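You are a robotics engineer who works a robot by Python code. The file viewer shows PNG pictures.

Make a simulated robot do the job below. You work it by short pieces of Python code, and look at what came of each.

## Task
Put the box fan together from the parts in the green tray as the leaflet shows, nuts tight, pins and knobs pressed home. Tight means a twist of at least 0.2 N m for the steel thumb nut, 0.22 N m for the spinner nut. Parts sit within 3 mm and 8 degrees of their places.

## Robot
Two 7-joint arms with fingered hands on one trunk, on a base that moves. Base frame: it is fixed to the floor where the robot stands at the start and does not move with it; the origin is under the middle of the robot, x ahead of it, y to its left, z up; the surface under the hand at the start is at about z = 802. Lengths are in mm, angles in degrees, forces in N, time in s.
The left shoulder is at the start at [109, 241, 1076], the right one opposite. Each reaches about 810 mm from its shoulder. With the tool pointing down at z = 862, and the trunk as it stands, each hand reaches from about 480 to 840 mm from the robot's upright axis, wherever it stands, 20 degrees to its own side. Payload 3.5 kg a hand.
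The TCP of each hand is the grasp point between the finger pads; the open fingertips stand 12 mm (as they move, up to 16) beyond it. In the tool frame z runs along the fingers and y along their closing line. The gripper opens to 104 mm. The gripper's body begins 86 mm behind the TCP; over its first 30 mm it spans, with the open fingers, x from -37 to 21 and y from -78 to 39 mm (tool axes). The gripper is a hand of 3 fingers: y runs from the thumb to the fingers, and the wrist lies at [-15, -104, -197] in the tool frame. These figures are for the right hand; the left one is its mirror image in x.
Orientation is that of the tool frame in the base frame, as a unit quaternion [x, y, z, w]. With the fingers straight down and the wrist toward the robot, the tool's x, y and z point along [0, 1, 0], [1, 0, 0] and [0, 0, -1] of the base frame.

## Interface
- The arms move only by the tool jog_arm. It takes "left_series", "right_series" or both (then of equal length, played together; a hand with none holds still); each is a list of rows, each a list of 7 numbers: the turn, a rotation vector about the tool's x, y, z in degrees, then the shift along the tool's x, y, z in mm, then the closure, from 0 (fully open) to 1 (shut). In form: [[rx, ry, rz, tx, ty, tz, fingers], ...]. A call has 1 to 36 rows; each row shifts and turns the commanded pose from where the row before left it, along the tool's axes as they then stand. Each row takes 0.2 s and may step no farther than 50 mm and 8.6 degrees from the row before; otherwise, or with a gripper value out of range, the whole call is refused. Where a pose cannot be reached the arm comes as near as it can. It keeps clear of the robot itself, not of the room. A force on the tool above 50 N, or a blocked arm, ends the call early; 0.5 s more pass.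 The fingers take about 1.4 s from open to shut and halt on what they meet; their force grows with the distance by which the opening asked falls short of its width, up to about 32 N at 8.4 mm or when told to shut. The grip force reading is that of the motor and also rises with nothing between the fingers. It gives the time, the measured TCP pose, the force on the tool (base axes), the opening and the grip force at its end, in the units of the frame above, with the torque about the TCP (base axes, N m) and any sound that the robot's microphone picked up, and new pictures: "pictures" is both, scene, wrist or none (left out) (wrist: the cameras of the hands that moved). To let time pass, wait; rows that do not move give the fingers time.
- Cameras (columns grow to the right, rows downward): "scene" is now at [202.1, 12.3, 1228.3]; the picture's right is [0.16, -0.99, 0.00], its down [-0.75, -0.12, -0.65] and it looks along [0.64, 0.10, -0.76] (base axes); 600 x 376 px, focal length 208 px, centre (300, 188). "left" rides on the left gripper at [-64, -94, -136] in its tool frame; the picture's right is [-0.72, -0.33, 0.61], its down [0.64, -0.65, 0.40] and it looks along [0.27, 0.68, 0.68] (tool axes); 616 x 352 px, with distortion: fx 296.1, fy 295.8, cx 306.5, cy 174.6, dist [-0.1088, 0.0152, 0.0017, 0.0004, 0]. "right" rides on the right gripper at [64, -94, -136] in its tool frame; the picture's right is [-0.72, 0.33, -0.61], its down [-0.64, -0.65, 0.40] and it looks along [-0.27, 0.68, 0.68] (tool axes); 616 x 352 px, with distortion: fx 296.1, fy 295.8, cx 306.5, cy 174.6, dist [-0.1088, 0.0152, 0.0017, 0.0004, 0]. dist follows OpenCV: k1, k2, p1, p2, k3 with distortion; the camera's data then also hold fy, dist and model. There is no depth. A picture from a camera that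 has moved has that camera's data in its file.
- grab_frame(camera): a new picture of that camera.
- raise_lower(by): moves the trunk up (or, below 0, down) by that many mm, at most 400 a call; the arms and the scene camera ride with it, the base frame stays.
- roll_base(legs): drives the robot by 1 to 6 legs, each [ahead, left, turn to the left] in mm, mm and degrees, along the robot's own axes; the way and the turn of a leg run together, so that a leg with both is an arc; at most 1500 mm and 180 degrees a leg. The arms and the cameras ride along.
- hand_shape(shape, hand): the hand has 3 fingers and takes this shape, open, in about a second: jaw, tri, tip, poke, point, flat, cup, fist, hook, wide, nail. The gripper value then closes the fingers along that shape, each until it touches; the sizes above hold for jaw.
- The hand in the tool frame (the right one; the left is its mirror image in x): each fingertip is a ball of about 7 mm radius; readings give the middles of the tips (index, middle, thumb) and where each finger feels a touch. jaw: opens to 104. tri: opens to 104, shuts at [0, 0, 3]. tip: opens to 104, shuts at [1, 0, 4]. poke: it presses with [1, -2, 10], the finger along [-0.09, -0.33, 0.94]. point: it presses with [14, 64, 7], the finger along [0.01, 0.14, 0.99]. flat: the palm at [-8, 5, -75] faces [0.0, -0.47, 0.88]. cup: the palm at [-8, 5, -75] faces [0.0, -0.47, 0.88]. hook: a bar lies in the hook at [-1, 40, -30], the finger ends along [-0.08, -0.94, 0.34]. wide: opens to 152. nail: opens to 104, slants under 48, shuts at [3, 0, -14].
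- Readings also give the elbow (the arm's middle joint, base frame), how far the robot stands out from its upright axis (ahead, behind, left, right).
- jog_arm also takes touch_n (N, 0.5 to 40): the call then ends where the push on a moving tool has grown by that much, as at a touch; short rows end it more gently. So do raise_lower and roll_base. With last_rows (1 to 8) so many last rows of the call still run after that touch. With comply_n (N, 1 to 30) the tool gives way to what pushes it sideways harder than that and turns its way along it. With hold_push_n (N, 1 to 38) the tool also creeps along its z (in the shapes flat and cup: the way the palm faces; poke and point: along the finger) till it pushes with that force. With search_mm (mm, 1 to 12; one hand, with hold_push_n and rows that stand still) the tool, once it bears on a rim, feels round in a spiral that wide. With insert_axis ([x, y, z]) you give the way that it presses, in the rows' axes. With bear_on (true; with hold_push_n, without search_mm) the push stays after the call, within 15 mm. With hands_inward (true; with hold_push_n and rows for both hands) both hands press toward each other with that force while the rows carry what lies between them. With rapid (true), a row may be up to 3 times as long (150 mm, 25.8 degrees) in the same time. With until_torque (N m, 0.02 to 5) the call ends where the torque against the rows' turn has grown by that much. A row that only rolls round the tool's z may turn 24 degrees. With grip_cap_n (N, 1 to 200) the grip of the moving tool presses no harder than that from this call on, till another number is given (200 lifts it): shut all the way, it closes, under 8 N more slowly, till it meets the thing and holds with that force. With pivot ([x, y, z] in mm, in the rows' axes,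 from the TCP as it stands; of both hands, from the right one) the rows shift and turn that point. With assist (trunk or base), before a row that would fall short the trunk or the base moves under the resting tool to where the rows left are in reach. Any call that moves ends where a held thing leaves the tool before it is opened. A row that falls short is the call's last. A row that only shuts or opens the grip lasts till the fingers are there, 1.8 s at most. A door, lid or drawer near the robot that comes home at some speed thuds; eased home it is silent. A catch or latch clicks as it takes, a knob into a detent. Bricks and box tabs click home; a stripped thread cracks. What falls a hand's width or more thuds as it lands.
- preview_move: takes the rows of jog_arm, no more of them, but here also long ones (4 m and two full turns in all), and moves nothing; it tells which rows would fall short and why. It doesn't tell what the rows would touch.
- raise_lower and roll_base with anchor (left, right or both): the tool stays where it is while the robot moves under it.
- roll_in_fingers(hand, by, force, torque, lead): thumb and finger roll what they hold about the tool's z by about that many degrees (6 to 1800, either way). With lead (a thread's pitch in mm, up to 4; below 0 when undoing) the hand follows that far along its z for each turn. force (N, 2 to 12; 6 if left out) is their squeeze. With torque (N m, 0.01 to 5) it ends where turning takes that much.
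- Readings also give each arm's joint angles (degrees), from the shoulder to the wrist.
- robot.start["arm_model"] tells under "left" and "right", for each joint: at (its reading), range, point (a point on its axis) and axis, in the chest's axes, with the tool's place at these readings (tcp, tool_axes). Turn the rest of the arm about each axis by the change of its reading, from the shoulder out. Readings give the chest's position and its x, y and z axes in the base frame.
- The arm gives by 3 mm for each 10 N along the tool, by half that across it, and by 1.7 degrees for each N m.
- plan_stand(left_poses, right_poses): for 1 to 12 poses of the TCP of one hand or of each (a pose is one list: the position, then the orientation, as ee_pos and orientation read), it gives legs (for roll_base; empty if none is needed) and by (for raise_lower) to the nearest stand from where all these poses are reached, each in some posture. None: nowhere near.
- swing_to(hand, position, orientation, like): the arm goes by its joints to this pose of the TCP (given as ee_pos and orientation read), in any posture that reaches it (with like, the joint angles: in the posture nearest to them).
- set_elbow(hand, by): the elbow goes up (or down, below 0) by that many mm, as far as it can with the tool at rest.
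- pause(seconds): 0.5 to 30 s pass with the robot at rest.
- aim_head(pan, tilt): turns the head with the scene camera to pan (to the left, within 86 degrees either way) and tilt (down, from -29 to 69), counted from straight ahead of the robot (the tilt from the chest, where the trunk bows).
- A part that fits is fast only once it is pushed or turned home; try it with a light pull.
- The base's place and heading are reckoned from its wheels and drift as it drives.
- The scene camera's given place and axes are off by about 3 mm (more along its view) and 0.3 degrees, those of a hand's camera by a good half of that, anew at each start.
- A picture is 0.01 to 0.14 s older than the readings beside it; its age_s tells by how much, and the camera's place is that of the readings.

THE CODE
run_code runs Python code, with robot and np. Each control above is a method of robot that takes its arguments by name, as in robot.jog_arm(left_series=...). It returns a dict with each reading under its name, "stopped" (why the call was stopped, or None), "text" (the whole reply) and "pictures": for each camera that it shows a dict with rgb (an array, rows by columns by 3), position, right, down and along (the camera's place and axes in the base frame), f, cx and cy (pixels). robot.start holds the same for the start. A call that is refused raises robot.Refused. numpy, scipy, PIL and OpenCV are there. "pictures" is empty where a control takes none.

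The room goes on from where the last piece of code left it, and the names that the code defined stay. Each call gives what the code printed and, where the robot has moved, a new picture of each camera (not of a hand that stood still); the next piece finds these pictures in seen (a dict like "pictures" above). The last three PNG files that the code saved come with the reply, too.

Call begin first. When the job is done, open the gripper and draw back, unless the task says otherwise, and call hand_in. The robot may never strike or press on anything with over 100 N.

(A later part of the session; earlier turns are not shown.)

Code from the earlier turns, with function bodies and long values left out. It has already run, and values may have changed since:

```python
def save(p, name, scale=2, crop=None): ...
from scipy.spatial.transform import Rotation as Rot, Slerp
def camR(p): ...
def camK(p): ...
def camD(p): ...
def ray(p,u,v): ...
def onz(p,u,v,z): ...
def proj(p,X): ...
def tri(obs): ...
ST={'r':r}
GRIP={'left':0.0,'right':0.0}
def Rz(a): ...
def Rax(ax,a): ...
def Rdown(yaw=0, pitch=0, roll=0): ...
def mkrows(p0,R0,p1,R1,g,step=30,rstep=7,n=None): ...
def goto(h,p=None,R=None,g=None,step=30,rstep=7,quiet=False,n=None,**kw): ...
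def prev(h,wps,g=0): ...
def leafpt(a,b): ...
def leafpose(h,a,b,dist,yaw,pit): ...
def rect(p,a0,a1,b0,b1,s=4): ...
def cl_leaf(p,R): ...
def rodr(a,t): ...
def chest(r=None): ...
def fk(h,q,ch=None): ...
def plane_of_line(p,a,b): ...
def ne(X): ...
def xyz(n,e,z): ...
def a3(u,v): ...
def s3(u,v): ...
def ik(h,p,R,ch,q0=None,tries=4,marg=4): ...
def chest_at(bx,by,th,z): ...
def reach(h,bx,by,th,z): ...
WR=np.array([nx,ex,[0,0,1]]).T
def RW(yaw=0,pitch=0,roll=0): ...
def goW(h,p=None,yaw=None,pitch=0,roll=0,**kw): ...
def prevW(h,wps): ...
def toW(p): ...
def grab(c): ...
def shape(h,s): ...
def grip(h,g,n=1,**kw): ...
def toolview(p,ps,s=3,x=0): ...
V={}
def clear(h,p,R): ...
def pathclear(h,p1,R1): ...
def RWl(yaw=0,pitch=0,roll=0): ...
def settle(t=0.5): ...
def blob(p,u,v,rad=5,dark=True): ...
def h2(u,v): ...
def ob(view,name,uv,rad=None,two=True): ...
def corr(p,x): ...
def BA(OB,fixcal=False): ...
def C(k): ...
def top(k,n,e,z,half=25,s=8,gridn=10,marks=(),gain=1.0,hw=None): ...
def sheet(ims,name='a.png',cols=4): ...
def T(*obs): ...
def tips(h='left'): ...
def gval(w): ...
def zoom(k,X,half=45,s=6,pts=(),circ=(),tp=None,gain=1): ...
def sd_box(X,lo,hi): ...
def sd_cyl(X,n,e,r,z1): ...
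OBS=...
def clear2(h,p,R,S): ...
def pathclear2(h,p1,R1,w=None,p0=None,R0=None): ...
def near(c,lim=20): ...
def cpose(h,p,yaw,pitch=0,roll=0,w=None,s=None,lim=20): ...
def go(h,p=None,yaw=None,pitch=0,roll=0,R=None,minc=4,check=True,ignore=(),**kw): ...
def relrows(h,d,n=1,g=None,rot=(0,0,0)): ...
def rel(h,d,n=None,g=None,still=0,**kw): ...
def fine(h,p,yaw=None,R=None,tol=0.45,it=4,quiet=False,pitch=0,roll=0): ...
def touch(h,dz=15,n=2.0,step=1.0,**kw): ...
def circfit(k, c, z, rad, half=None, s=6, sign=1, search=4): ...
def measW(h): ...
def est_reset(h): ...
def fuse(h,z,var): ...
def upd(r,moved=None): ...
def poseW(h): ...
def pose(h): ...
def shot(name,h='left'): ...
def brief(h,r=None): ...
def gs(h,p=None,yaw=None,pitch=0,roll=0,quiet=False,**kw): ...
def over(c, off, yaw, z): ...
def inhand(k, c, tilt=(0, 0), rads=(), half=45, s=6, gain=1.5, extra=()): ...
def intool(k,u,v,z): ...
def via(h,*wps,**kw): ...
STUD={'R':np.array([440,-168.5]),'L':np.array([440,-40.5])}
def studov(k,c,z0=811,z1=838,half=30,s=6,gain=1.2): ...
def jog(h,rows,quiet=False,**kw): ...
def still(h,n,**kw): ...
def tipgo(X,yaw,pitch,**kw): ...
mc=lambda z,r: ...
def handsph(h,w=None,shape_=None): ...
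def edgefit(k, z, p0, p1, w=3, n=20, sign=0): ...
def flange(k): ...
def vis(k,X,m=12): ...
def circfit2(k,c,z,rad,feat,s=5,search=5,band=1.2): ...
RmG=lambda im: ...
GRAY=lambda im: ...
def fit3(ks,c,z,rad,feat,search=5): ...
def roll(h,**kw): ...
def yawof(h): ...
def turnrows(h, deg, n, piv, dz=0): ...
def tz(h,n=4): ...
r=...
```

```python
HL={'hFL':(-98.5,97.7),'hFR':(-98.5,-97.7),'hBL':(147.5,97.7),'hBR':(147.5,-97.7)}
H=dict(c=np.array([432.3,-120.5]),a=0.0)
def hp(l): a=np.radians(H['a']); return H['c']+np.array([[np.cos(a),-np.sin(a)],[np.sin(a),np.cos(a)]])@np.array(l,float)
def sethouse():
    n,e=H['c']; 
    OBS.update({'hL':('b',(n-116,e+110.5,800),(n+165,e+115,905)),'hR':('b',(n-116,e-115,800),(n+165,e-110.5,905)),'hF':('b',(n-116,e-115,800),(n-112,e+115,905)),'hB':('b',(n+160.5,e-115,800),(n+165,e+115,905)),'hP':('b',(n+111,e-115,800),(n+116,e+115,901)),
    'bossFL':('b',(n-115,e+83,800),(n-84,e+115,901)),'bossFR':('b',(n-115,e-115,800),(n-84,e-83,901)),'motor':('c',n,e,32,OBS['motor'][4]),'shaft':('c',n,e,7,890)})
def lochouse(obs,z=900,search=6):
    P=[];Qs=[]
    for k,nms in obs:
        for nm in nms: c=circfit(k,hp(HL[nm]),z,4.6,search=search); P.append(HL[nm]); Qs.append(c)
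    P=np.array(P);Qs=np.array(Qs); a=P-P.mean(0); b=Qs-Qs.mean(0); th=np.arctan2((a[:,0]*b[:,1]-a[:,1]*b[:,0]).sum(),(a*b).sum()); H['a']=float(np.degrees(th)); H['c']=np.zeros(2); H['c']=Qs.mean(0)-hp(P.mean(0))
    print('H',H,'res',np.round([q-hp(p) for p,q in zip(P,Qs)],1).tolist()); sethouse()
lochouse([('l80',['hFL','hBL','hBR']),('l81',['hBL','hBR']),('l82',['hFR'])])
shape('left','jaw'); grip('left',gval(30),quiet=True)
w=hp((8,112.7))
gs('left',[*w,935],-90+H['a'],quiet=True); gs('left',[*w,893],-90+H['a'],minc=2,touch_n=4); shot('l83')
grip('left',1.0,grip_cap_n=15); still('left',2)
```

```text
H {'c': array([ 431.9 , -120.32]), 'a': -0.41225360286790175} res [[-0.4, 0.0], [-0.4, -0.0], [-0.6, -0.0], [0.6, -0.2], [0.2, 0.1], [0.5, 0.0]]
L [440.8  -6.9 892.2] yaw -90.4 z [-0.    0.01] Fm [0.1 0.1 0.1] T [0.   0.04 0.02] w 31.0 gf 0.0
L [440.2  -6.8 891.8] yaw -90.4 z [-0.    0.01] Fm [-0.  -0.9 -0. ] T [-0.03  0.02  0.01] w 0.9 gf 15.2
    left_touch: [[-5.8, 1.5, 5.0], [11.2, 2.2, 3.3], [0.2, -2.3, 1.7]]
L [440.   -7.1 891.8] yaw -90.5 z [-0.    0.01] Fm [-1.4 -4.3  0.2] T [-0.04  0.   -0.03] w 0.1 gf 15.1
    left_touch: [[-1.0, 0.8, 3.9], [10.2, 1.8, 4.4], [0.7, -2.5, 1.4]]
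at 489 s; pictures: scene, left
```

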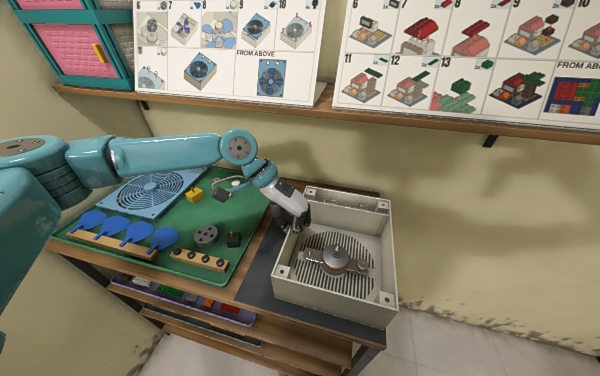

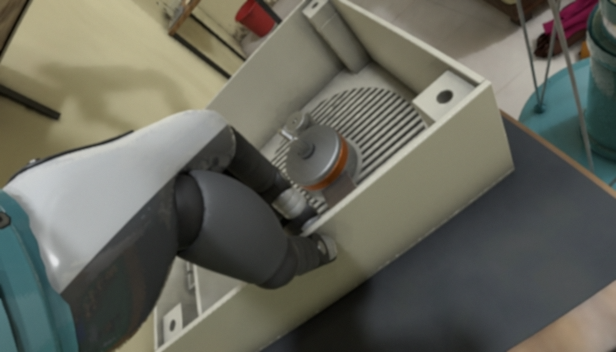

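```python
rel('left',[0,20,0],n=14,still=2,touch_n=20)
rel('left',[0,-1.5,0],still=2)
grip('left',gval(30),grip_cap_n=200); rel('left',[0,0,50],n=4,still=1,quiet=True)
H['c']=H['c']+[0,17]; sethouse()
shape('left','tri'); grip('left',gval(22),quiet=True); settle(); print(ST['r']['left_fingertips']); grip('left',gval(36),quiet=True); settle(); print(ST['r']['left_fingertips'])
gs('left',[450,15,990],-25); shot('l84')
gs('left',[500,-10,965],-5,-5); shot('l85')
gs('left',[470,-55,945],-70); shot('l86')
lochouse([('l84',['hFL','hBR']),('l85',['hBR']),('l86',['hFR'])],search=8)
sheet([top(k,460,-105,900,170,2,20,hw=140,marks=[(*hp(l),4.6) for l in HL.values()]) for k in('l84','l85','l86')],'a.png',3)
```

```text
L [440.9   9.5 891.5] yaw -90.5 z [0. 0.] Fm [ 0.3 -8.  -0.1] T [-0.09 -0.   -0.04] w 0.1 gf 15.0
    left_touch: [[-0.8, 1.7, 4.1], [10.8, 1.6, 4.4], [2.3, -2.6, 2.2]]
L [440.9   8.  891.5] yaw -90.5 z [-0.  0.] Fm [-0.3 -6.4  0.1] T [-0.08 -0.03 -0.06] w 0.1 gf 14.5
    left_touch: [[-0.7, 2.2, 4.6], [10.1, 1.1, 3.9], [2.0, -2.0, 2.4]]
L [440.7   8.7 891.1] yaw -90.5 z [-0.  0.] Fm [ 0.  -0.4  0.1] T [-0.04  0.01  0.01] w 31.1 gf 0.0
[[-8.7, 18.6, 4.6], [9.3, 17.6, 4.3], [0.3, -19.0, 2.8]]
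[[-9.2, 26.1, 4.4], [9.2, 25.3, 3.7], [-0.1, -26.0, 2.9]]
L [449.5  15.3 991.1] yaw -25.1 z [ 0. -0.] Fm [ 0.2 -0.1  0. ] T [-0.01 -0.02  0.01] w 35.2 gf 0.0
L [500.   -9.4 965.4] yaw -5.1 z [-0.09  0.01] Fm [-0.4 -0.1  0.2] T [ 0.01 -0.01  0.02] w 35.2 gf 0.1
L [471.9 -55.5 944.5] yaw -69.9 z [0.01 0.  ] Fm [-0.1  0.2  0. ] T [-0.01 -0.02  0.04] w 35.2 gf 0.1
H {'c': array([ 431.68, -103.04]), 'a': -1.9728198044674934} res [[0.6, -1.1], [-0.8, -0.6], [-0.6, 1.1], [0.8, 0.6]]
at 509 s; pictures: scene, left, a.png
```

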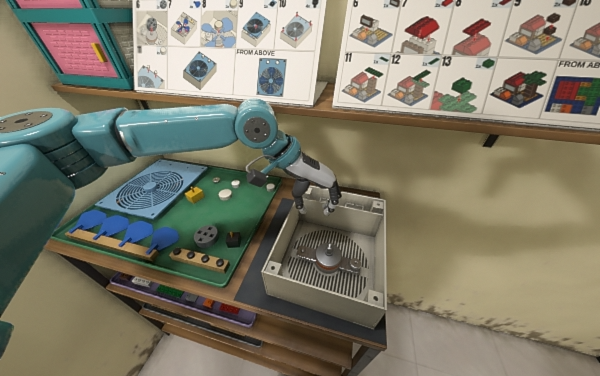

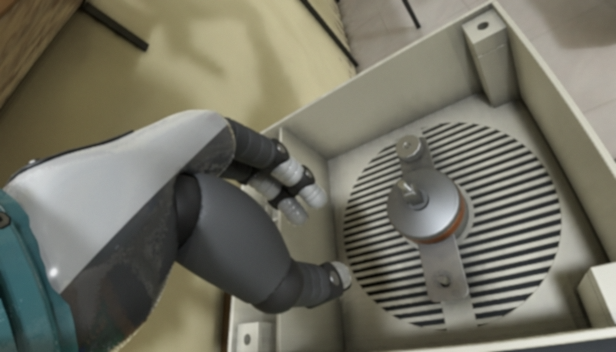

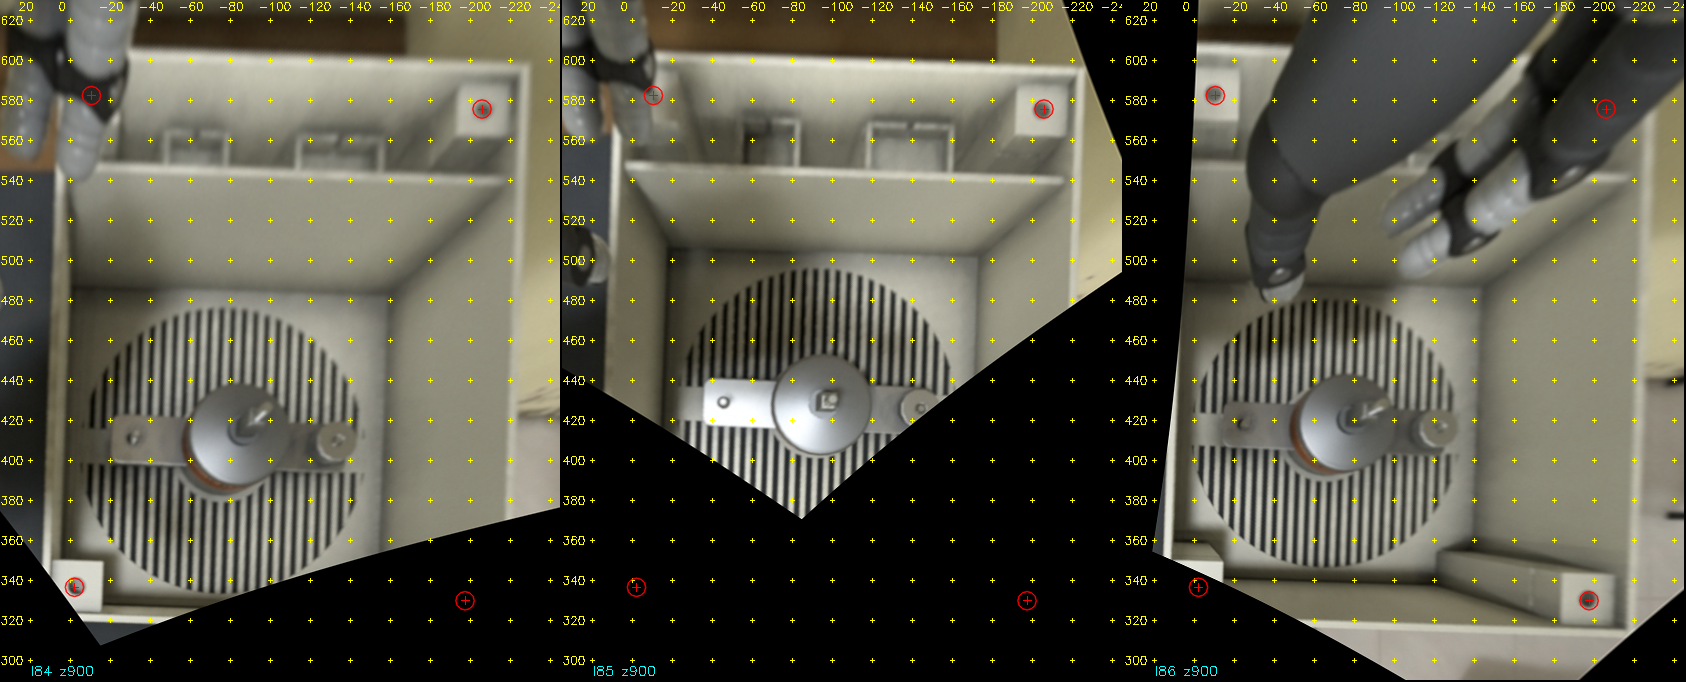

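```python
shape('left','nail'); grip('left',0.64,quiet=True)
c=np.array([645,343.8]); del OBS['nut2']
for y in(0,20,30): print(y,cpose('left',over(c,(-2.3,-0.3),y,797),y,w=38))
via('left',([470,60,945],-30),([500,200,930],10),([545,220,872],20),([620,260,860],20))
shot('l87')
gs('left',[640,335,850],20); shot('l88')
gs('left',over(c,(-2.3,-0.3),20,825),20); shot('l89'); print(circfit2('l88',c,818,12.5,RmG),circfit2('l89',c,818,12.5,RmG))
sheet([top(k,*c,818,25,8,gain=1.3,marks=[(*c,12.5)]) for k in('l88','l89')],'a.png',3)
```

```text
0 {'rimB': 10.7, 'yellow': 14.4}
20 {'rimB': 13.0}
30 {'rimB': 16.1}
L [621.  259.7 861.3] yaw 19.8 z [0. 0.] Fm [-0.3 -0.   0.1] T [-0.02 -0.02  0.03] w 37.7 gf 0.0
L [639.8 335.  849.5] yaw 20.3 z [0. 0.] Fm [-0.4 -0.3 -0.1] T [ 0.03 -0.02  0.01] w 37.7 gf 0.1
L [644.3 346.7 825.2] yaw 20.1 z [-0.01 -0.  ] Fm [ 0. -0.  0.] T [-0.02  0.04  0.05] w 37.7 gf 0.1
(array([646.5, 344.1]), np.float32(6.654523)) (array([645.3, 344.5]), np.float32(6.931825))
at 520 s; pictures: scene, left, a.png
```

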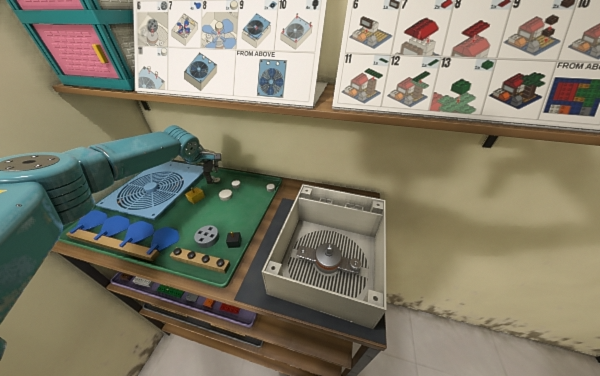

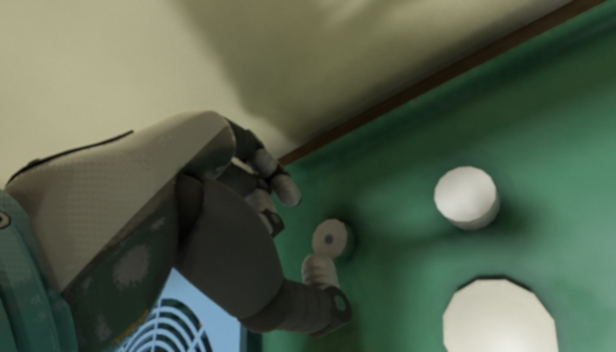

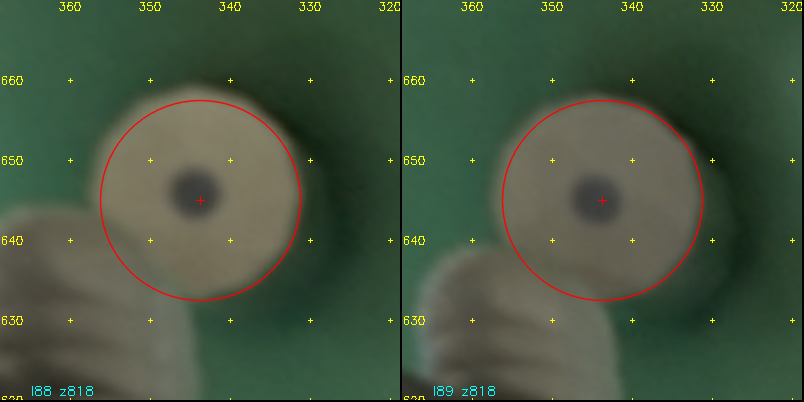

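```python
c=np.array([645.3,344.4])
gs('left',over(c,(-2.2,-0.3),20,803),20,quiet=True)
r=still('left',7,hold_push_n=3,quiet=True)
r=jog('left',[[0,0,0,0,0,0,1.0]]*4,hold_push_n=3,grip_cap_n=5)
rel('left',[0,0,24],n=3,still=3); shot('l90')
STUD['L']=hp((0,64)); STUD['R']=hp((0,-64.2)); print(STUD)
for y in(-10,0,10,20,30): print(y,cpose('left',over(STUD['L'],(-2.6,-1.2),y,815),y,w=30))
via('left',([640,335,858],20),([600,240,860],20),([530,190,880],15),([480,130,940],10),([434,-37,935],5))
gs('left',over(STUD['L'],(-2.8,-1.2),3,858),3); shot('l91')
gs('left',over(STUD['L'],(-2.8,-1.2),3,843),3); shot('l92')
sheet([zoom(k,[*STUD['L'],835],40,6,circ=[(*STUD['L'],825.5,3.7),(*STUD['L'],838,3)],gain=1.8) for k in('l91','l92')]+[inhand('l92',(-3,-1.3,-22),(0,0),[(12.5,0),(3.2,0),(12.5,10)],40,6)],'a.png')
```

```text
L [646.2 346.2 796.3] yaw 19.6 z [0. 0.] Fm [0.4 0.1 2.9] T [ 0.02 -0.03  0.05] w 20.8 gf 4.8
    left_touch: [[-3.0, 13.2, -12.1], -, [-3.4, -13.6, -13.9]]
L [645.8 346.  820.3] yaw 19.7 z [0. 0.] Fm [-0.1  0.3 -0.3] T [-0.    0.02  0.01] w 19.5 gf 5.2
    left_touch: [[-2.4, 12.3, -14.2], -, [-2.2, -12.3, -15.2]]
{'R': array([ 429.47, -167.2 ]), 'L': array([433.88, -39.07])}
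-10 {'hL': 13.5}
0 {'hL': 15.1}
10 {'hL': 16.6}
20 {'hL': 16.7}
30 {'hL': 12.5, 'motor': 14.4}
L [434.7 -38.1 937.6] yaw 4.7 z [-0.   -0.01] Fm [ 0.2 -0.1 -0.5] T [ 0.02 -0.04 -0.02] w 19.5 gf 4.7
    left_touch: [[-2.2, 10.8, -13.8], -, [-3.0, -11.9, -15.6]]
L [435.5 -36.3 857.6] yaw 3.2 z [0. 0.] Fm [-0.3  0.2  0.1] T [ 0.02 -0.01  0.  ] w 19.5 gf 4.8
    left_touch: [[-1.8, 11.5, -14.1], -, [-3.1, -11.4, -15.1]]
L [435. -36. 843.] yaw 3.3 z [0. 0.] Fm [ 0.1  0.1 -0.4] T [-0.    0.02 -0.01] w 19.5 gf 4.5
    left_touch: [[-1.6, 11.9, -13.7], -, [-2.7, -12.5, -14.6]]
at 535 s; pictures: scene, left, a.png
```

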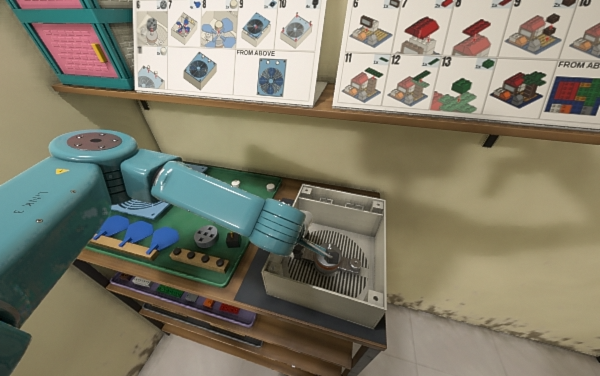

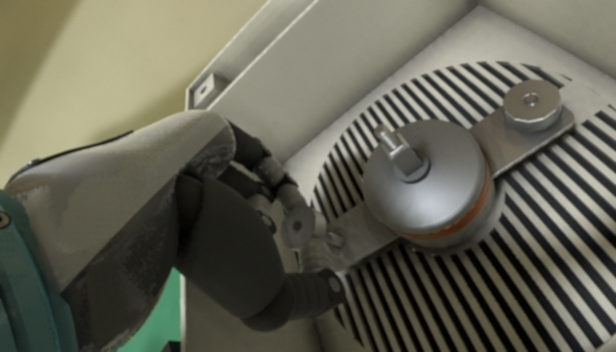

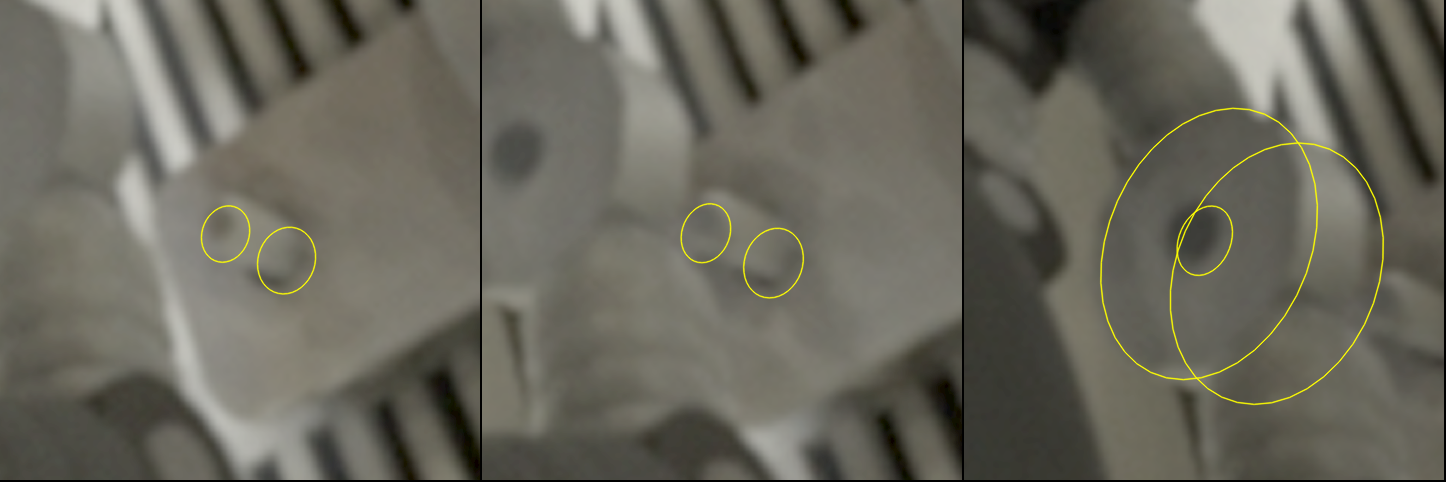

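```python
STUD['L']=np.array([434.8,-39.0])
gs('left',over(STUD['L'],(-2.3,-0.8),3,833),3)
r=touch('left',14.4,1.5,0.4); settle(); brief('left'); shot('l93')
sheet([zoom('l93',[*STUD['L'],838],40,6,circ=[(*STUD['L'],825.5,3.7),(*STUD['L'],838,3),(*STUD['L'],843,3)],gain=1.8)],'a.png')
```

```text
L [435.8 -37.  832.7] yaw 2.7 z [-0.01 -0.  ] Fm [ 0.2 -0.  -0.2] T [0.02 0.01 0.  ] w 19.5 gf 5.7
    left_touch: [[-1.8, 11.8, -14.3], -, [-3.7, -12.5, -15.2]]
L [435.7 -37.  828.6] yaw 2.7 z [-0.01 -0.  ] F [ 0.  -0.2 -0.5] T [ 0.03 -0.01 -0.02] w 19.6 gf 5.4 STOP stopped in row 14 (left hand): the force on the tool changed by as much as 
    left_touch: [[-2.2, 11.4, -14.7], -, [-2.7, -11.8, -15.6]]
L [435.7 -37.  828.6] yaw 2.7 z [-0.01 -0.  ] Fm [-0.4 -0.8  0. ] T [-0.03  0.03  0.  ] w 19.6 gf 5.2
    left_touch: [[-2.0, 12.3, -14.0], -, [-2.8, -11.7, -15.8]]
at 540 s; pictures: scene, left, a.png
```

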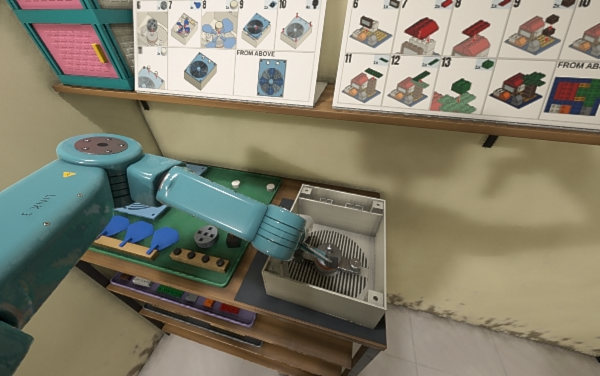

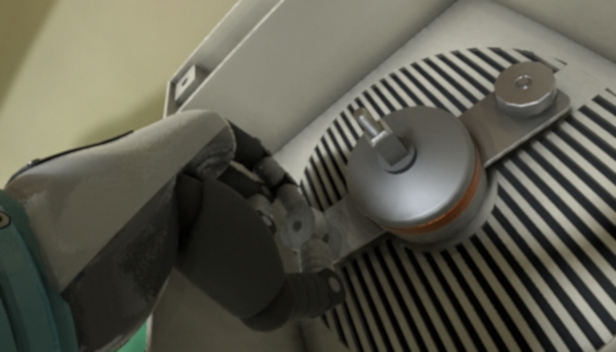

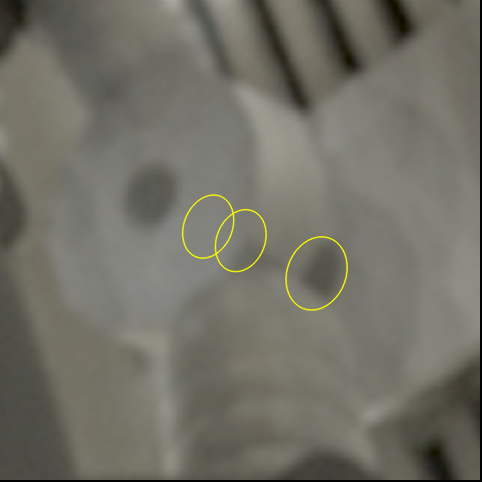

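```python
r=still('left',10,hold_push_n=2.5,search_mm=2.5); settle(); brief('left'); shot('l94')
sheet([zoom('l94',[*STUD['L'],838],40,6,circ=[(*STUD['L'],825.5,3.7),(*STUD['L'],838,3),(*STUD['L'],843,3)],gain=1.8)],'a.png')
```

```text
L [435.2 -36.8 819.7] yaw 2.7 z [-0.01 -0.  ] Fm [-0.6 -0.5  1. ] T [ 0.01 -0.01 -0.04] w 19.8 gf 4.9 STOP stopped in row 10 (left hand): it sank and bears again, or is held from two
    left_touch: [[-2.2, 11.7, -14.1], -, [-3.0, -12.5, -15.5]] | the left tool went since the first touch: [-1.0, -0.1, -8.7]
L [435.2 -36.8 819.7] yaw 2.7 z [-0.01 -0.  ] Fm [-0.2 -0.1  1. ] T [0.04 0.03 0.  ] w 19.8 gf 4.6
    left_touch: [[-1.7, 11.4, -13.7], -, [-3.3, -11.8, -14.7]]
at 545 s; pictures: scene, left, a.png
```

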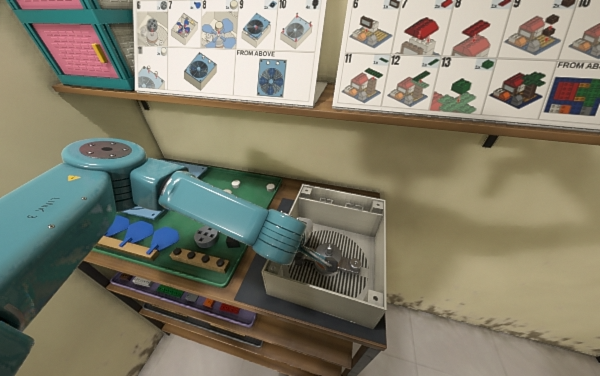

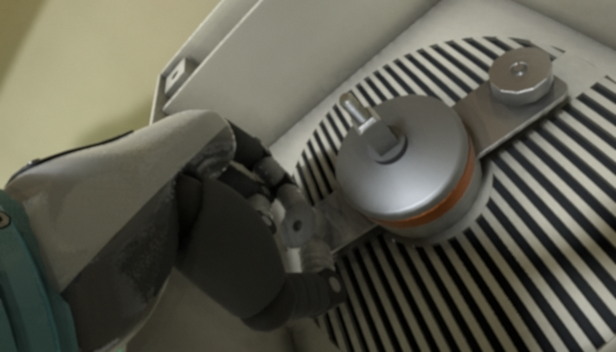

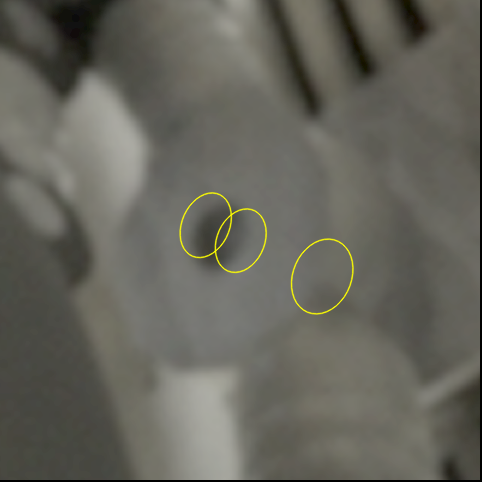

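```python
r=roll('left',by=360,force=5,lead=1.25,torque=0.1); shot('l95')
grip('left',GRIP['left'],grip_cap_n=200,quiet=True)
r=roll('left',by=900,force=7,lead=1.25,torque=0.08); shot('l96')
sheet([zoom(k,[*STUD['L'],838],40,6,circ=[(*STUD['L'],838,3),(*STUD['L'],837,12.5)],gain=1.8) for k in('l94','l95','l96')],'a.png')
```

```text
L [434.4 -36.9 816.7] yaw 2.7 z [-0.01 -0.  ] F [0.7 0.2 0.3] T [-0.03 -0.03  0.01] w 27.1 gf 0.1
    fingers rolled: 360.0 | strokes: 13
L [434.8 -36.4 814.6] yaw 2.7 z [-0.  0.] Fm [-0.   0.3  0.2] T [ 0.01 -0.02  0.  ] w 26.7 gf 0.0
    fingers rolled: 898.0 | strokes: 27
at 627 s; pictures: scene, left, a.png
```

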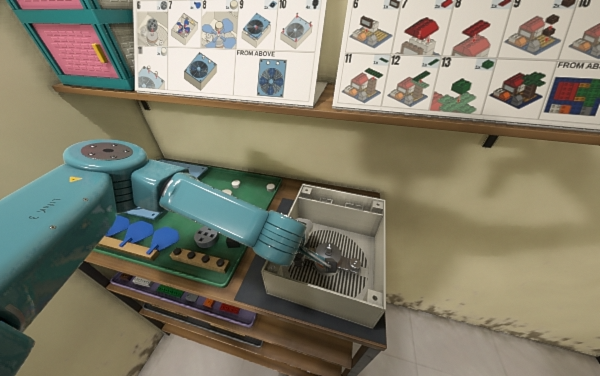

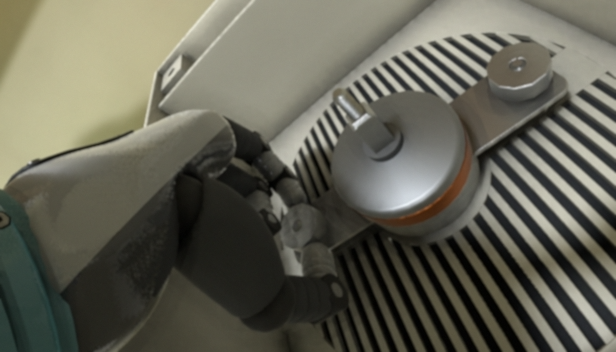

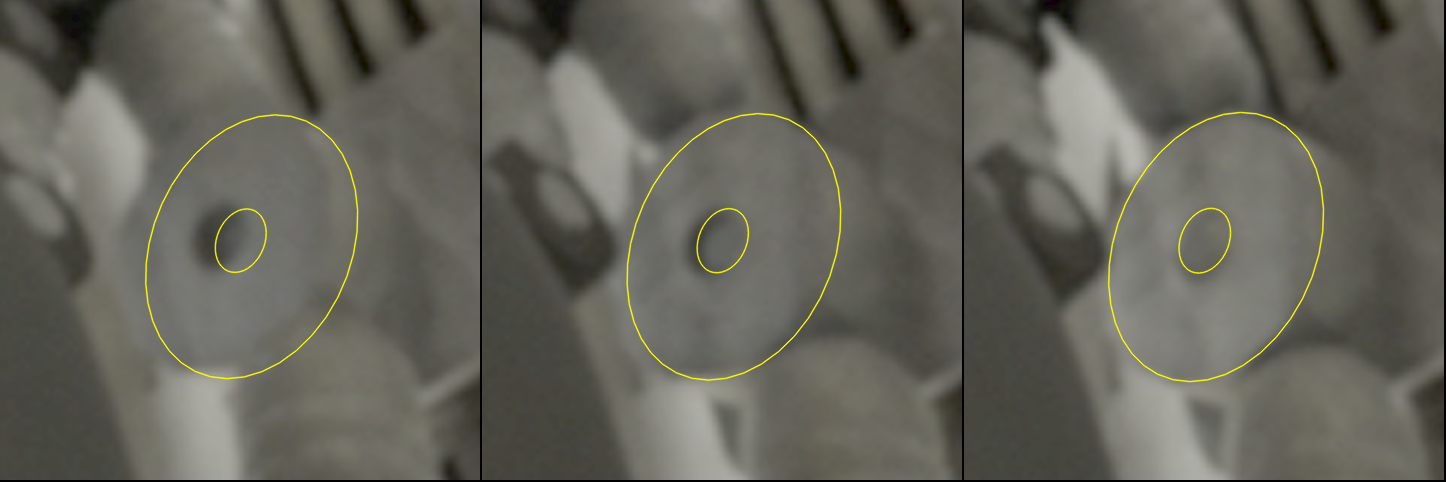

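```python
rel('left',[0,0,45],n=5,quiet=True)
shape('left','tri'); grip('left',gval(36),quiet=True)
for y in(-25,-15,0,15,30,40): print(y,cpose('left',over(STUD['L'],(0,1.5),y,834),y,w=34))
gs('left',over(STUD['L'],(0,1.5),28,850),28,quiet=True); gs('left',over(STUD['L'],(0,1.5),28,834),28,touch_n=3); shot('l97')
grip('left',1.0,grip_cap_n=10); still('left',3); print(ST['r']['left_fingertips'],tz('left')); shot('l98')
sheet([zoom(k,[*STUD['L'],838],45,6,circ=[(*STUD['L'],838,3),(*STUD['L'],837,12.5)],gain=1.8) for k in('l97','l98')],'a.png')
```

```text
-25 {'motor': 12.9, 'hL': 15.7}
-15 {'motor': 18.0}
0 {}
15 {'hL': 19.6}
30 {'hL': 11.9, 'motor': 13.1}
40 {'motor': 6.2, 'hL': 7.8}
L [433.6 -39.8 834.1] yaw 27.9 z [0. 0.] Fm [0.8 0.2 1.8] T [ 0.04 -0.01 -0.04] w 37.8 gf 0.1
L [433.1 -39.8 834.2] yaw 27.9 z [0. 0.] Fm [0.5 1.1 2.7] T [-0.07  0.07 -0.01] w 11.3 gf 7.8
    left_touch: [-, [7.5, 12.1, 3.5], -]
L [433.2 -39.9 834.3] yaw 27.9 z [0. 0.] Fm [-0.9  1.6  4.9] T [ 0.29 -0.25  0.05] w 10.3 gf 8.5
[[-9.0, 13.8, 4.3], [10.0, 13.1, 3.5], [0.3, -10.9, 2.1]] [-0.   -0.02  0.02 -0.48  1.19  4.67]
at 641 s; pictures: scene, left, a.png
```

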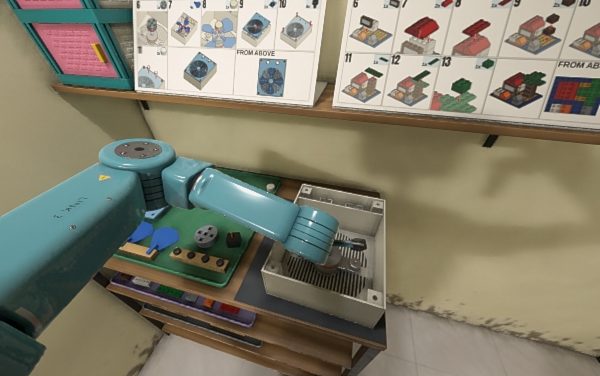

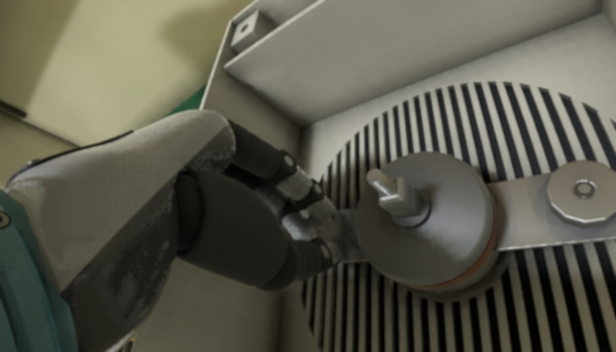

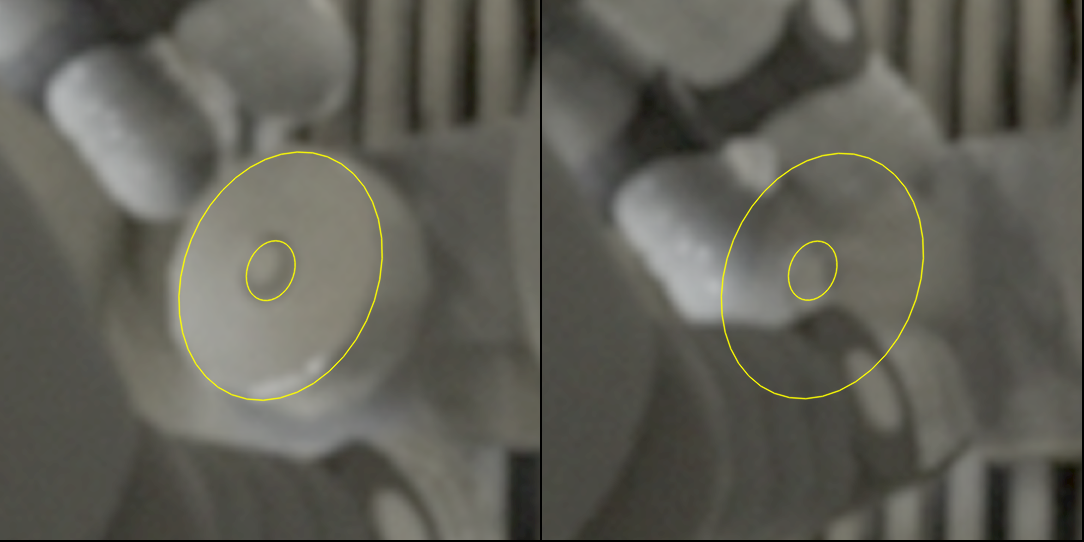

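```python
grip('left',gval(36),grip_cap_n=200); rel('left',[0,0,30],n=4,quiet=True)
shape('left','nail'); grip('left',0.66,quiet=True)
gs('left',over(STUD['L'],(-2.8,-0.5),10,840),10,quiet=True); shot('l99')
gs('left',over(STUD['L'],(-2.8,-0.5),10,816.5),10,touch_n=3); shot('l100')
t0=ST['r']['time_s']; r=roll('left',by=600,force=12,lead=0.5,torque=0.25); print(r['time_s']-t0); shot('l101')
sheet([zoom(k,[*STUD['L'],838],45,6,circ=[(*STUD['L'],838,3),(*STUD['L'],837,12.5)],gain=1.8) for k in('l99','l100','l101')],'a.png')
```

```text
L [431.7 -39.8 834.5] yaw 27.9 z [-0.  0.] Fm [-0.3  0.5  4. ] T [-0.01 -0.01 -0.01] w 35.6 gf 0.1
L [434.7 -36.2 816.8] yaw 10.1 z [-0.  0.] Fm [-0.2 -0.1  0.2] T [0.02 0.   0.02] w 34.7 gf 0.0
L [435.  -35.7 816.4] yaw 10.1 z [-0.  0.] Fm [-0.   0.9  0.1] T [ 0.02  0.03 -0.01] w 26.9 gf 0.0
    fingers rolled: 600.0 | strokes: 23
48.0
at 697 s; pictures: scene, left, a.png
```

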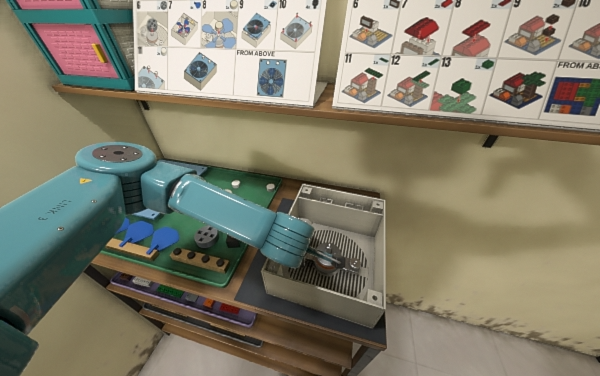

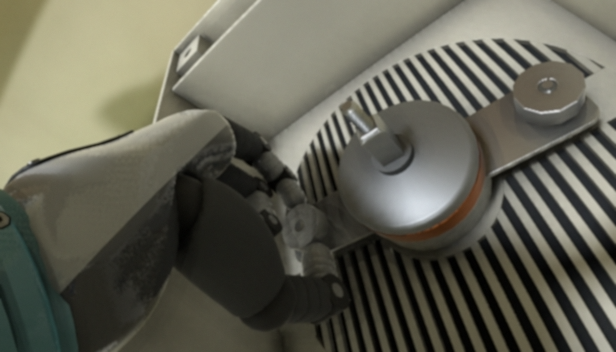

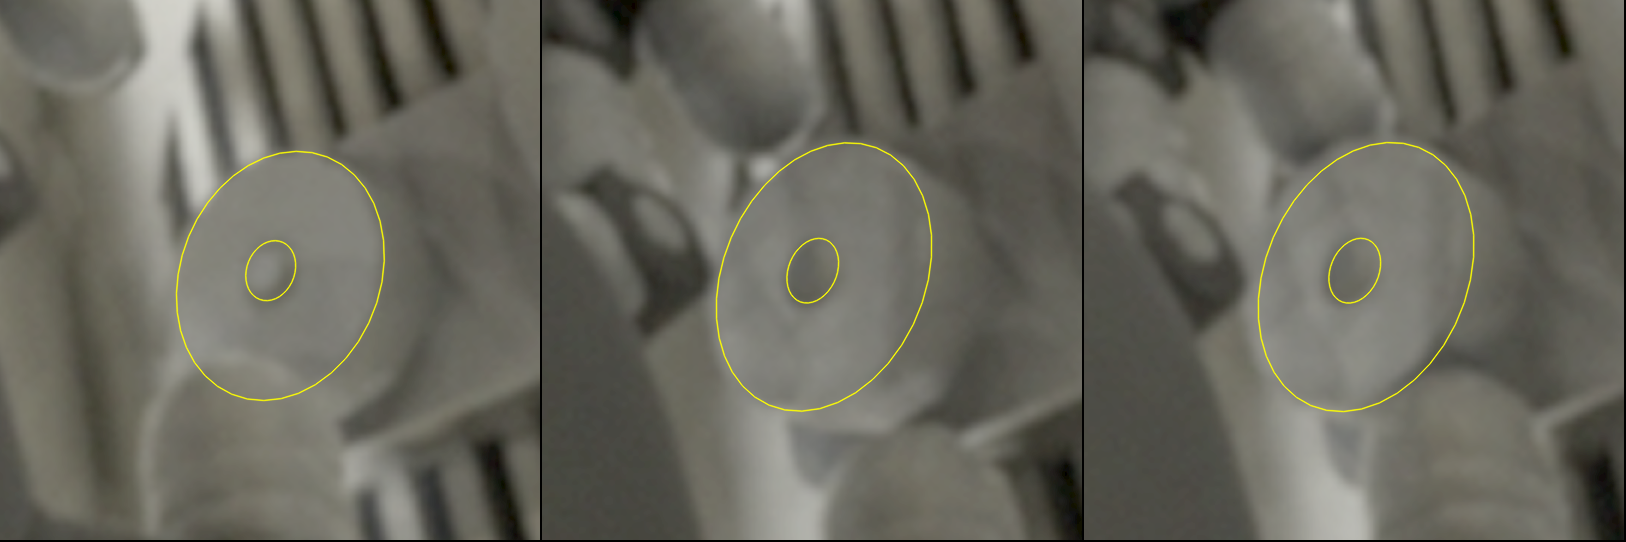

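```python
def nullf(h,k=0.35,tol=0.8,it=3,n=3,pr=True):
    for i in range(it):
        t=tz(h,n)
        if pr: print('   null',t,ST['r'][h+'_grip_width'],ST['r'][h+'_grip_force'])
        if np.hypot(t[3],t[4])<tol: break
        rel(h,np.clip([k*t[3],k*t[4],0],-1.2,1.2),quiet=True)
    return t
def tighten(h,piv,target,step=2.0,maxdeg=20,fmax=5,sg=1):
    best=0; w0=ST['r'][h+'_grip_width']; log=[]
    for i in range(int(maxdeg/step)):
        jog(h,turnrows(h,sg*step,1,piv),quiet=True); still(h,1,quiet=True); t=tz(h,4); r=ST['r']; T=sg*t[2]
        print(round(yawof(h),1),t,r[h+'_grip_width'],r[h+'_fingertips'][0],r[h+'_fingertips'][2]); best=max(best,T)
        if T>=target: print('reached'); return True
        if np.hypot(t[3],t[4])>fmax or r[h+'_grip_width']<w0-2.5 or T<best-0.06: print('slip'); return False
        if np.hypot(t[3],t[4])>1: rel(h,np.clip([0.3*t[3],0.3*t[4],0],-1,1),quiet=True)
    return False
grip('left',gval(33),quiet=True)
jog('left',turnrows('left',-10,2,(-2.8,-0.5)),quiet=True)
grip('left',1.0,grip_cap_n=10); nullf('left')
grip('left',1.0,grip_cap_n=20); nullf('left')
grip('left',1.0,grip_cap_n=30); nullf('left'); shot('l102')
ok=tighten('left',(-3,-0.5),0.25); shot('l103')
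grip('left',gval(33),grip_cap_n=200)
```

```text
L [434.7 -35.6 816.2] yaw 20.0 z [-0. -0.] Fm [0.  0.4 0.2] T [-0.01 -0.01  0.03] w 16.6 gf 10.4
    left_touch: [[-2.8, 12.4, -13.7], -, [-2.0, -11.5, -14.3]]
   null [ 0.01 -0.04  0.02 -1.61 -0.72 -0.07] 14.3 9.6
   null [-0.   -0.03  0.01 -0.77  0.39  0.2 ] 14.3 9.9
   null [-0.02  0.01  0.01  2.92  0.78  0.1 ] 14.0 10.0
L [435.  -35.7 816.4] yaw 20.1 z [ 0. -0.] Fm [0.5 1.7 0.5] T [-0.03 -0.01  0.06] w 13.5 gf 20.7
    left_touch: [[-3.3, 11.7, -14.1], -, [-2.0, -11.4, -15.3]]
   null [ 0.1   0.01 -0.09  1.87 -4.54  0.13] 12.7 19.6
   null [ 0.07 -0.03 -0.08  1.22 -2.28  0.03] 12.7 20.0
   null [ 0.07 -0.02 -0.1   1.27 -1.93  1.3 ] 12.8 20.2
L [436.8 -39.6 816.7] yaw 19.8 z [ 0. -0.] Fm [ 1.1 -0.4  2. ] T [ 0.05 -0.09 -0.12] w 13.1 gf 30.1
    left_touch: [[-0.9, 9.7, -10.7], -, [-3.3, -12.6, -15.5]]
   null [ 0.07 -0.08 -0.12  1.2   0.52  1.67] 13.0 30.1
   null [ 0.07 -0.09 -0.11  0.92  0.17  0.03] 12.6 29.9
   null [ 0.06 -0.13 -0.11 -2.29 -0.04  2.37] 12.6 30.2
18.2 [ 0.05 -0.08 -0.08 -0.02  0.98  0.23] 12.5 [-3.8, 11.7, -13.6] [-3.9, -16.2, -15.4]
slip
L [435.7 -38.5 816.6] yaw 18.3 z [ 0. -0.] Fm [-0.3 -0.2  0.1] T [-0.02  0.02  0.03] w 34.8 gf 0.0
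at 717 s; pictures: scene, left
```

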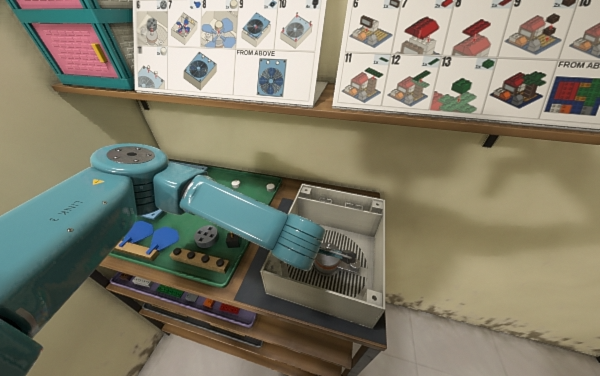

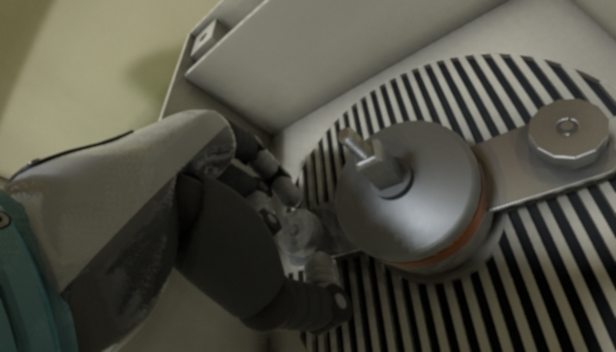

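```python
def nutloc(k,c):
    p=C(k); g=p['rgb']; return inhand(k,V[k]['tcp'][1].T@(np.array([*c,837])-V[k]['tcp'][0]),(0,0),[(12.5,0),(3.2,0)],35,7,gain=1.8)
PIV=(-3.3,-0.8)
gs('left',over(STUD['L'],PIV,20,816.5),20); shot('l104')
grip('left',1.0,grip_cap_n=200); t=tz('left',3); print(t,ST['r']['left_grip_width'],ST['r']['left_grip_force'],ST['r']['left_fingertips']); shot('l105')
r=jog('left',turnrows('left',28,10,PIV),until_torque=float(np.clip(0.26-t[2],0.1,0.4)),touch_n=5); t=tz('left',3); print(t,ST['r']['left_grip_width'],ST['r']['left_fingertips']); shot('l106')
grip('left',gval(33)); shot('l107')
sheet([nutloc(k,STUD['L']) for k in('l104','l105','l106','l107')],'a.png',4)
```

```text
L [434.4 -35.7 816.5] yaw 19.8 z [0. 0.] Fm [ 0.3 -0.2 -0.2] T [ 0.01 -0.01 -0.01] w 34.3 gf 0.1
L [434.  -35.6 816.3] yaw 19.8 z [0. 0.] Fm [ 0.1 -0.2 -0.2] T [-0.01 -0.02  0.05] w 18.9 gf 24.1
    left_touch: [[-3.9, 11.7, -15.5], -, [-1.9, -11.9, -15.9]]
[-0.01 -0.02  0.04 -2.1   0.25 -0.6 ] 16.2 31.7 [[-3.7, 15.6, -14.2], [9.3, -3.1, -58.9], [-2.6, -15.6, -14.8]]
L [433.9 -35.2 816.3] yaw 7.4 z [ 0.01 -0.  ] F [-1.9  0.7 -0.1] T [ 0.02 -0.07  0.24] w 16.1 gf 31.6 STOP stopped in row 6 (left hand): the torque grew by the amount asked; the comm
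    left_touch: [[-3.7, 12.8, -13.9], -, [-5.0, -11.0, -15.2]]
[ 0.01 -0.05  0.25 -2.23 -0.41  0.53] 15.8 [[-3.7, 15.6, -14.2], [9.9, -1.5, -59.2], [-6.7, -16.2, -15.8]]
L [433.9 -34.8 816.6] yaw 7.0 z [ 0. -0.] Fm [-0.7  0.   0.5] T [ 0.01  0.05 -0.04] w 35.7 gf 0.0
at 725 s; pictures: scene, left, a.png
```

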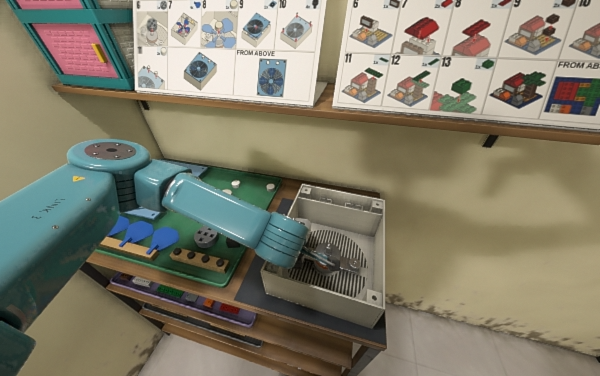

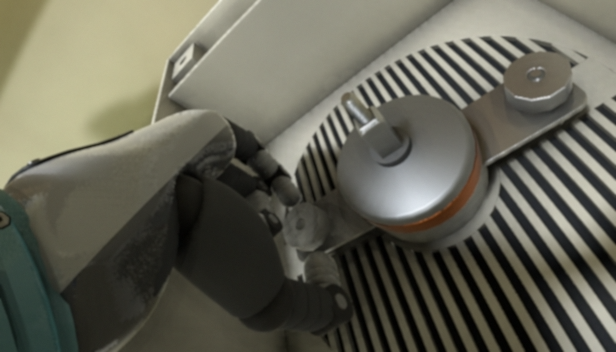

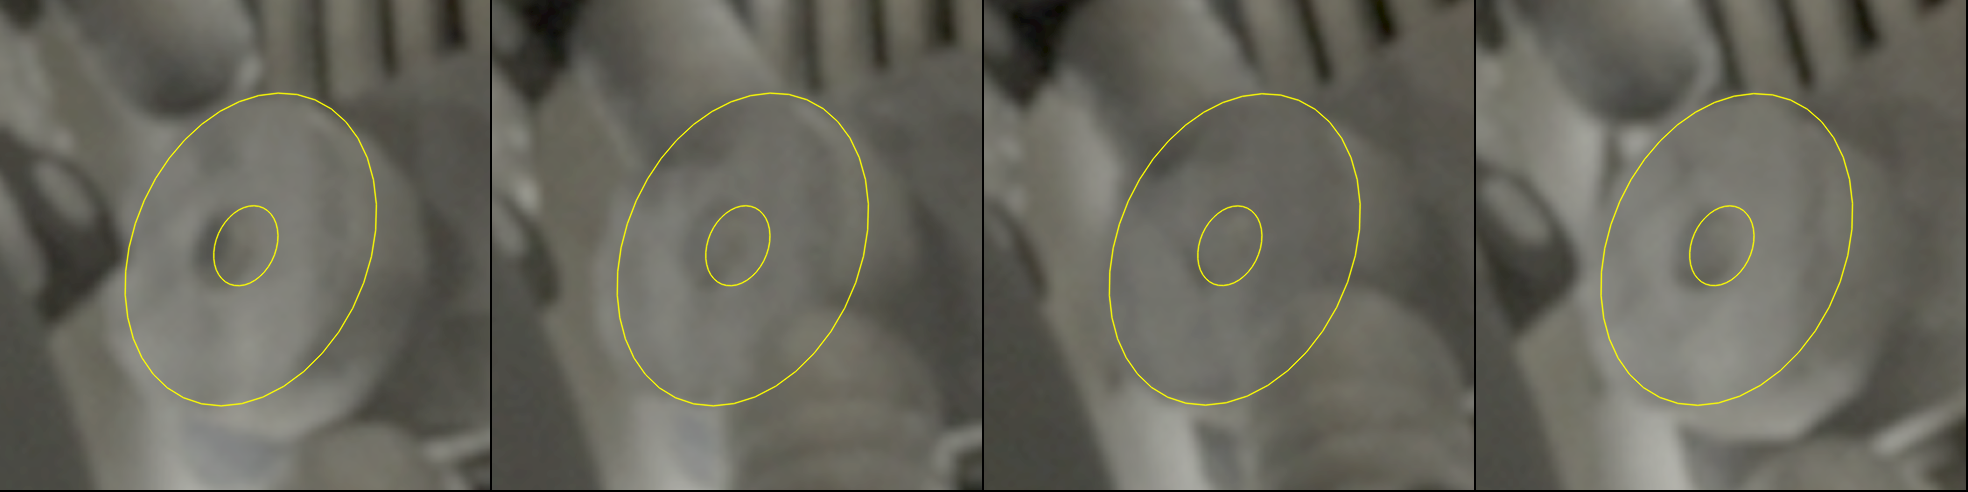

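```python
def torque_nut(c,yaw,z,target,piv=PIV,deg=26,name='t'):
    gs('left',over(c,piv,yaw,z),yaw,touch_n=3); shot(name+'a')
    grip('left',1.0,grip_cap_n=200,quiet=True); t=tz('left',3); print('closed',t,ST['r']['left_grip_width'],ST['r']['left_grip_force'])
    if np.hypot(t[3],t[4])<5:
        r=jog('left',turnrows('left',deg,10,piv),until_torque=float(np.clip(target-t[2],0.08,0.4)),touch_n=5); t=tz('left',4); print('turned',t,ST['r']['left_grip_width'],ST['r']['left_fingertips'])
    grip('left',gval(34),quiet=True); settle(); shot(name+'b'); return t
torque_nut(STUD['L'],20,816.5,0.28,name='tL')
rel('left',[0,0,60],n=5,quiet=True)
via('left',([434,-38,900],0),([431,-165,900],-10))
gs('left',over(STUD['R'],PIV,-5,845),-5); shot('l108')
gs('left',over(STUD['R'],PIV,-5,830),-5); shot('l109')
sheet([nutloc(k,STUD['R']) for k in('l108','l109')]+[nutloc('tLb',STUD['L'])],'a.png',4)
```

```text
L [434.8 -35.6 816.6] yaw 19.7 z [ 0. -0.] Fm [-0.1  0.3  0. ] T [0.03 0.02 0.  ] w 35.0 gf 0.2
closed [-0.   -0.06  0.05 -2.89  1.48  0.27] 13.5 32.1
L [436.9 -36.3 817. ] yaw 7.0 z [ 0.   -0.01] F [ 0.4 -3.5  1.1] T [0.04 0.02 0.01] w 0.0 gf 32.0 STOP stopped in row 6 (left hand): the force on the tool changed by as much as w
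turned [ 0.07  0.    0.    0.94 -2.87  1.28] 0.0 [[-3.5, 3.1, -12.8], [8.4, -2.8, -55.3], [-3.1, -4.9, -15.2]]
L [ 431.  -165.9  900.1] yaw -10.0 z [-0. -0.] Fm [ 0.2 -0.2  0.2] T [ 0.02 -0.01  0.  ] w 35.1 gf 0.1
L [ 430.  -163.9  844.8] yaw -5.0 z [0. 0.] Fm [ 0.3 -0.  -0. ] T [ 0.   -0.01 -0.01] w 35.1 gf 0.0
L [ 430.7 -163.7  829.9] yaw -5.0 z [0. 0.] Fm [-0.4 -0.3 -0.3] T [-0.01 -0.01  0.01] w 35.1 gf 0.1
at 742 s; pictures: scene, left, a.png
```

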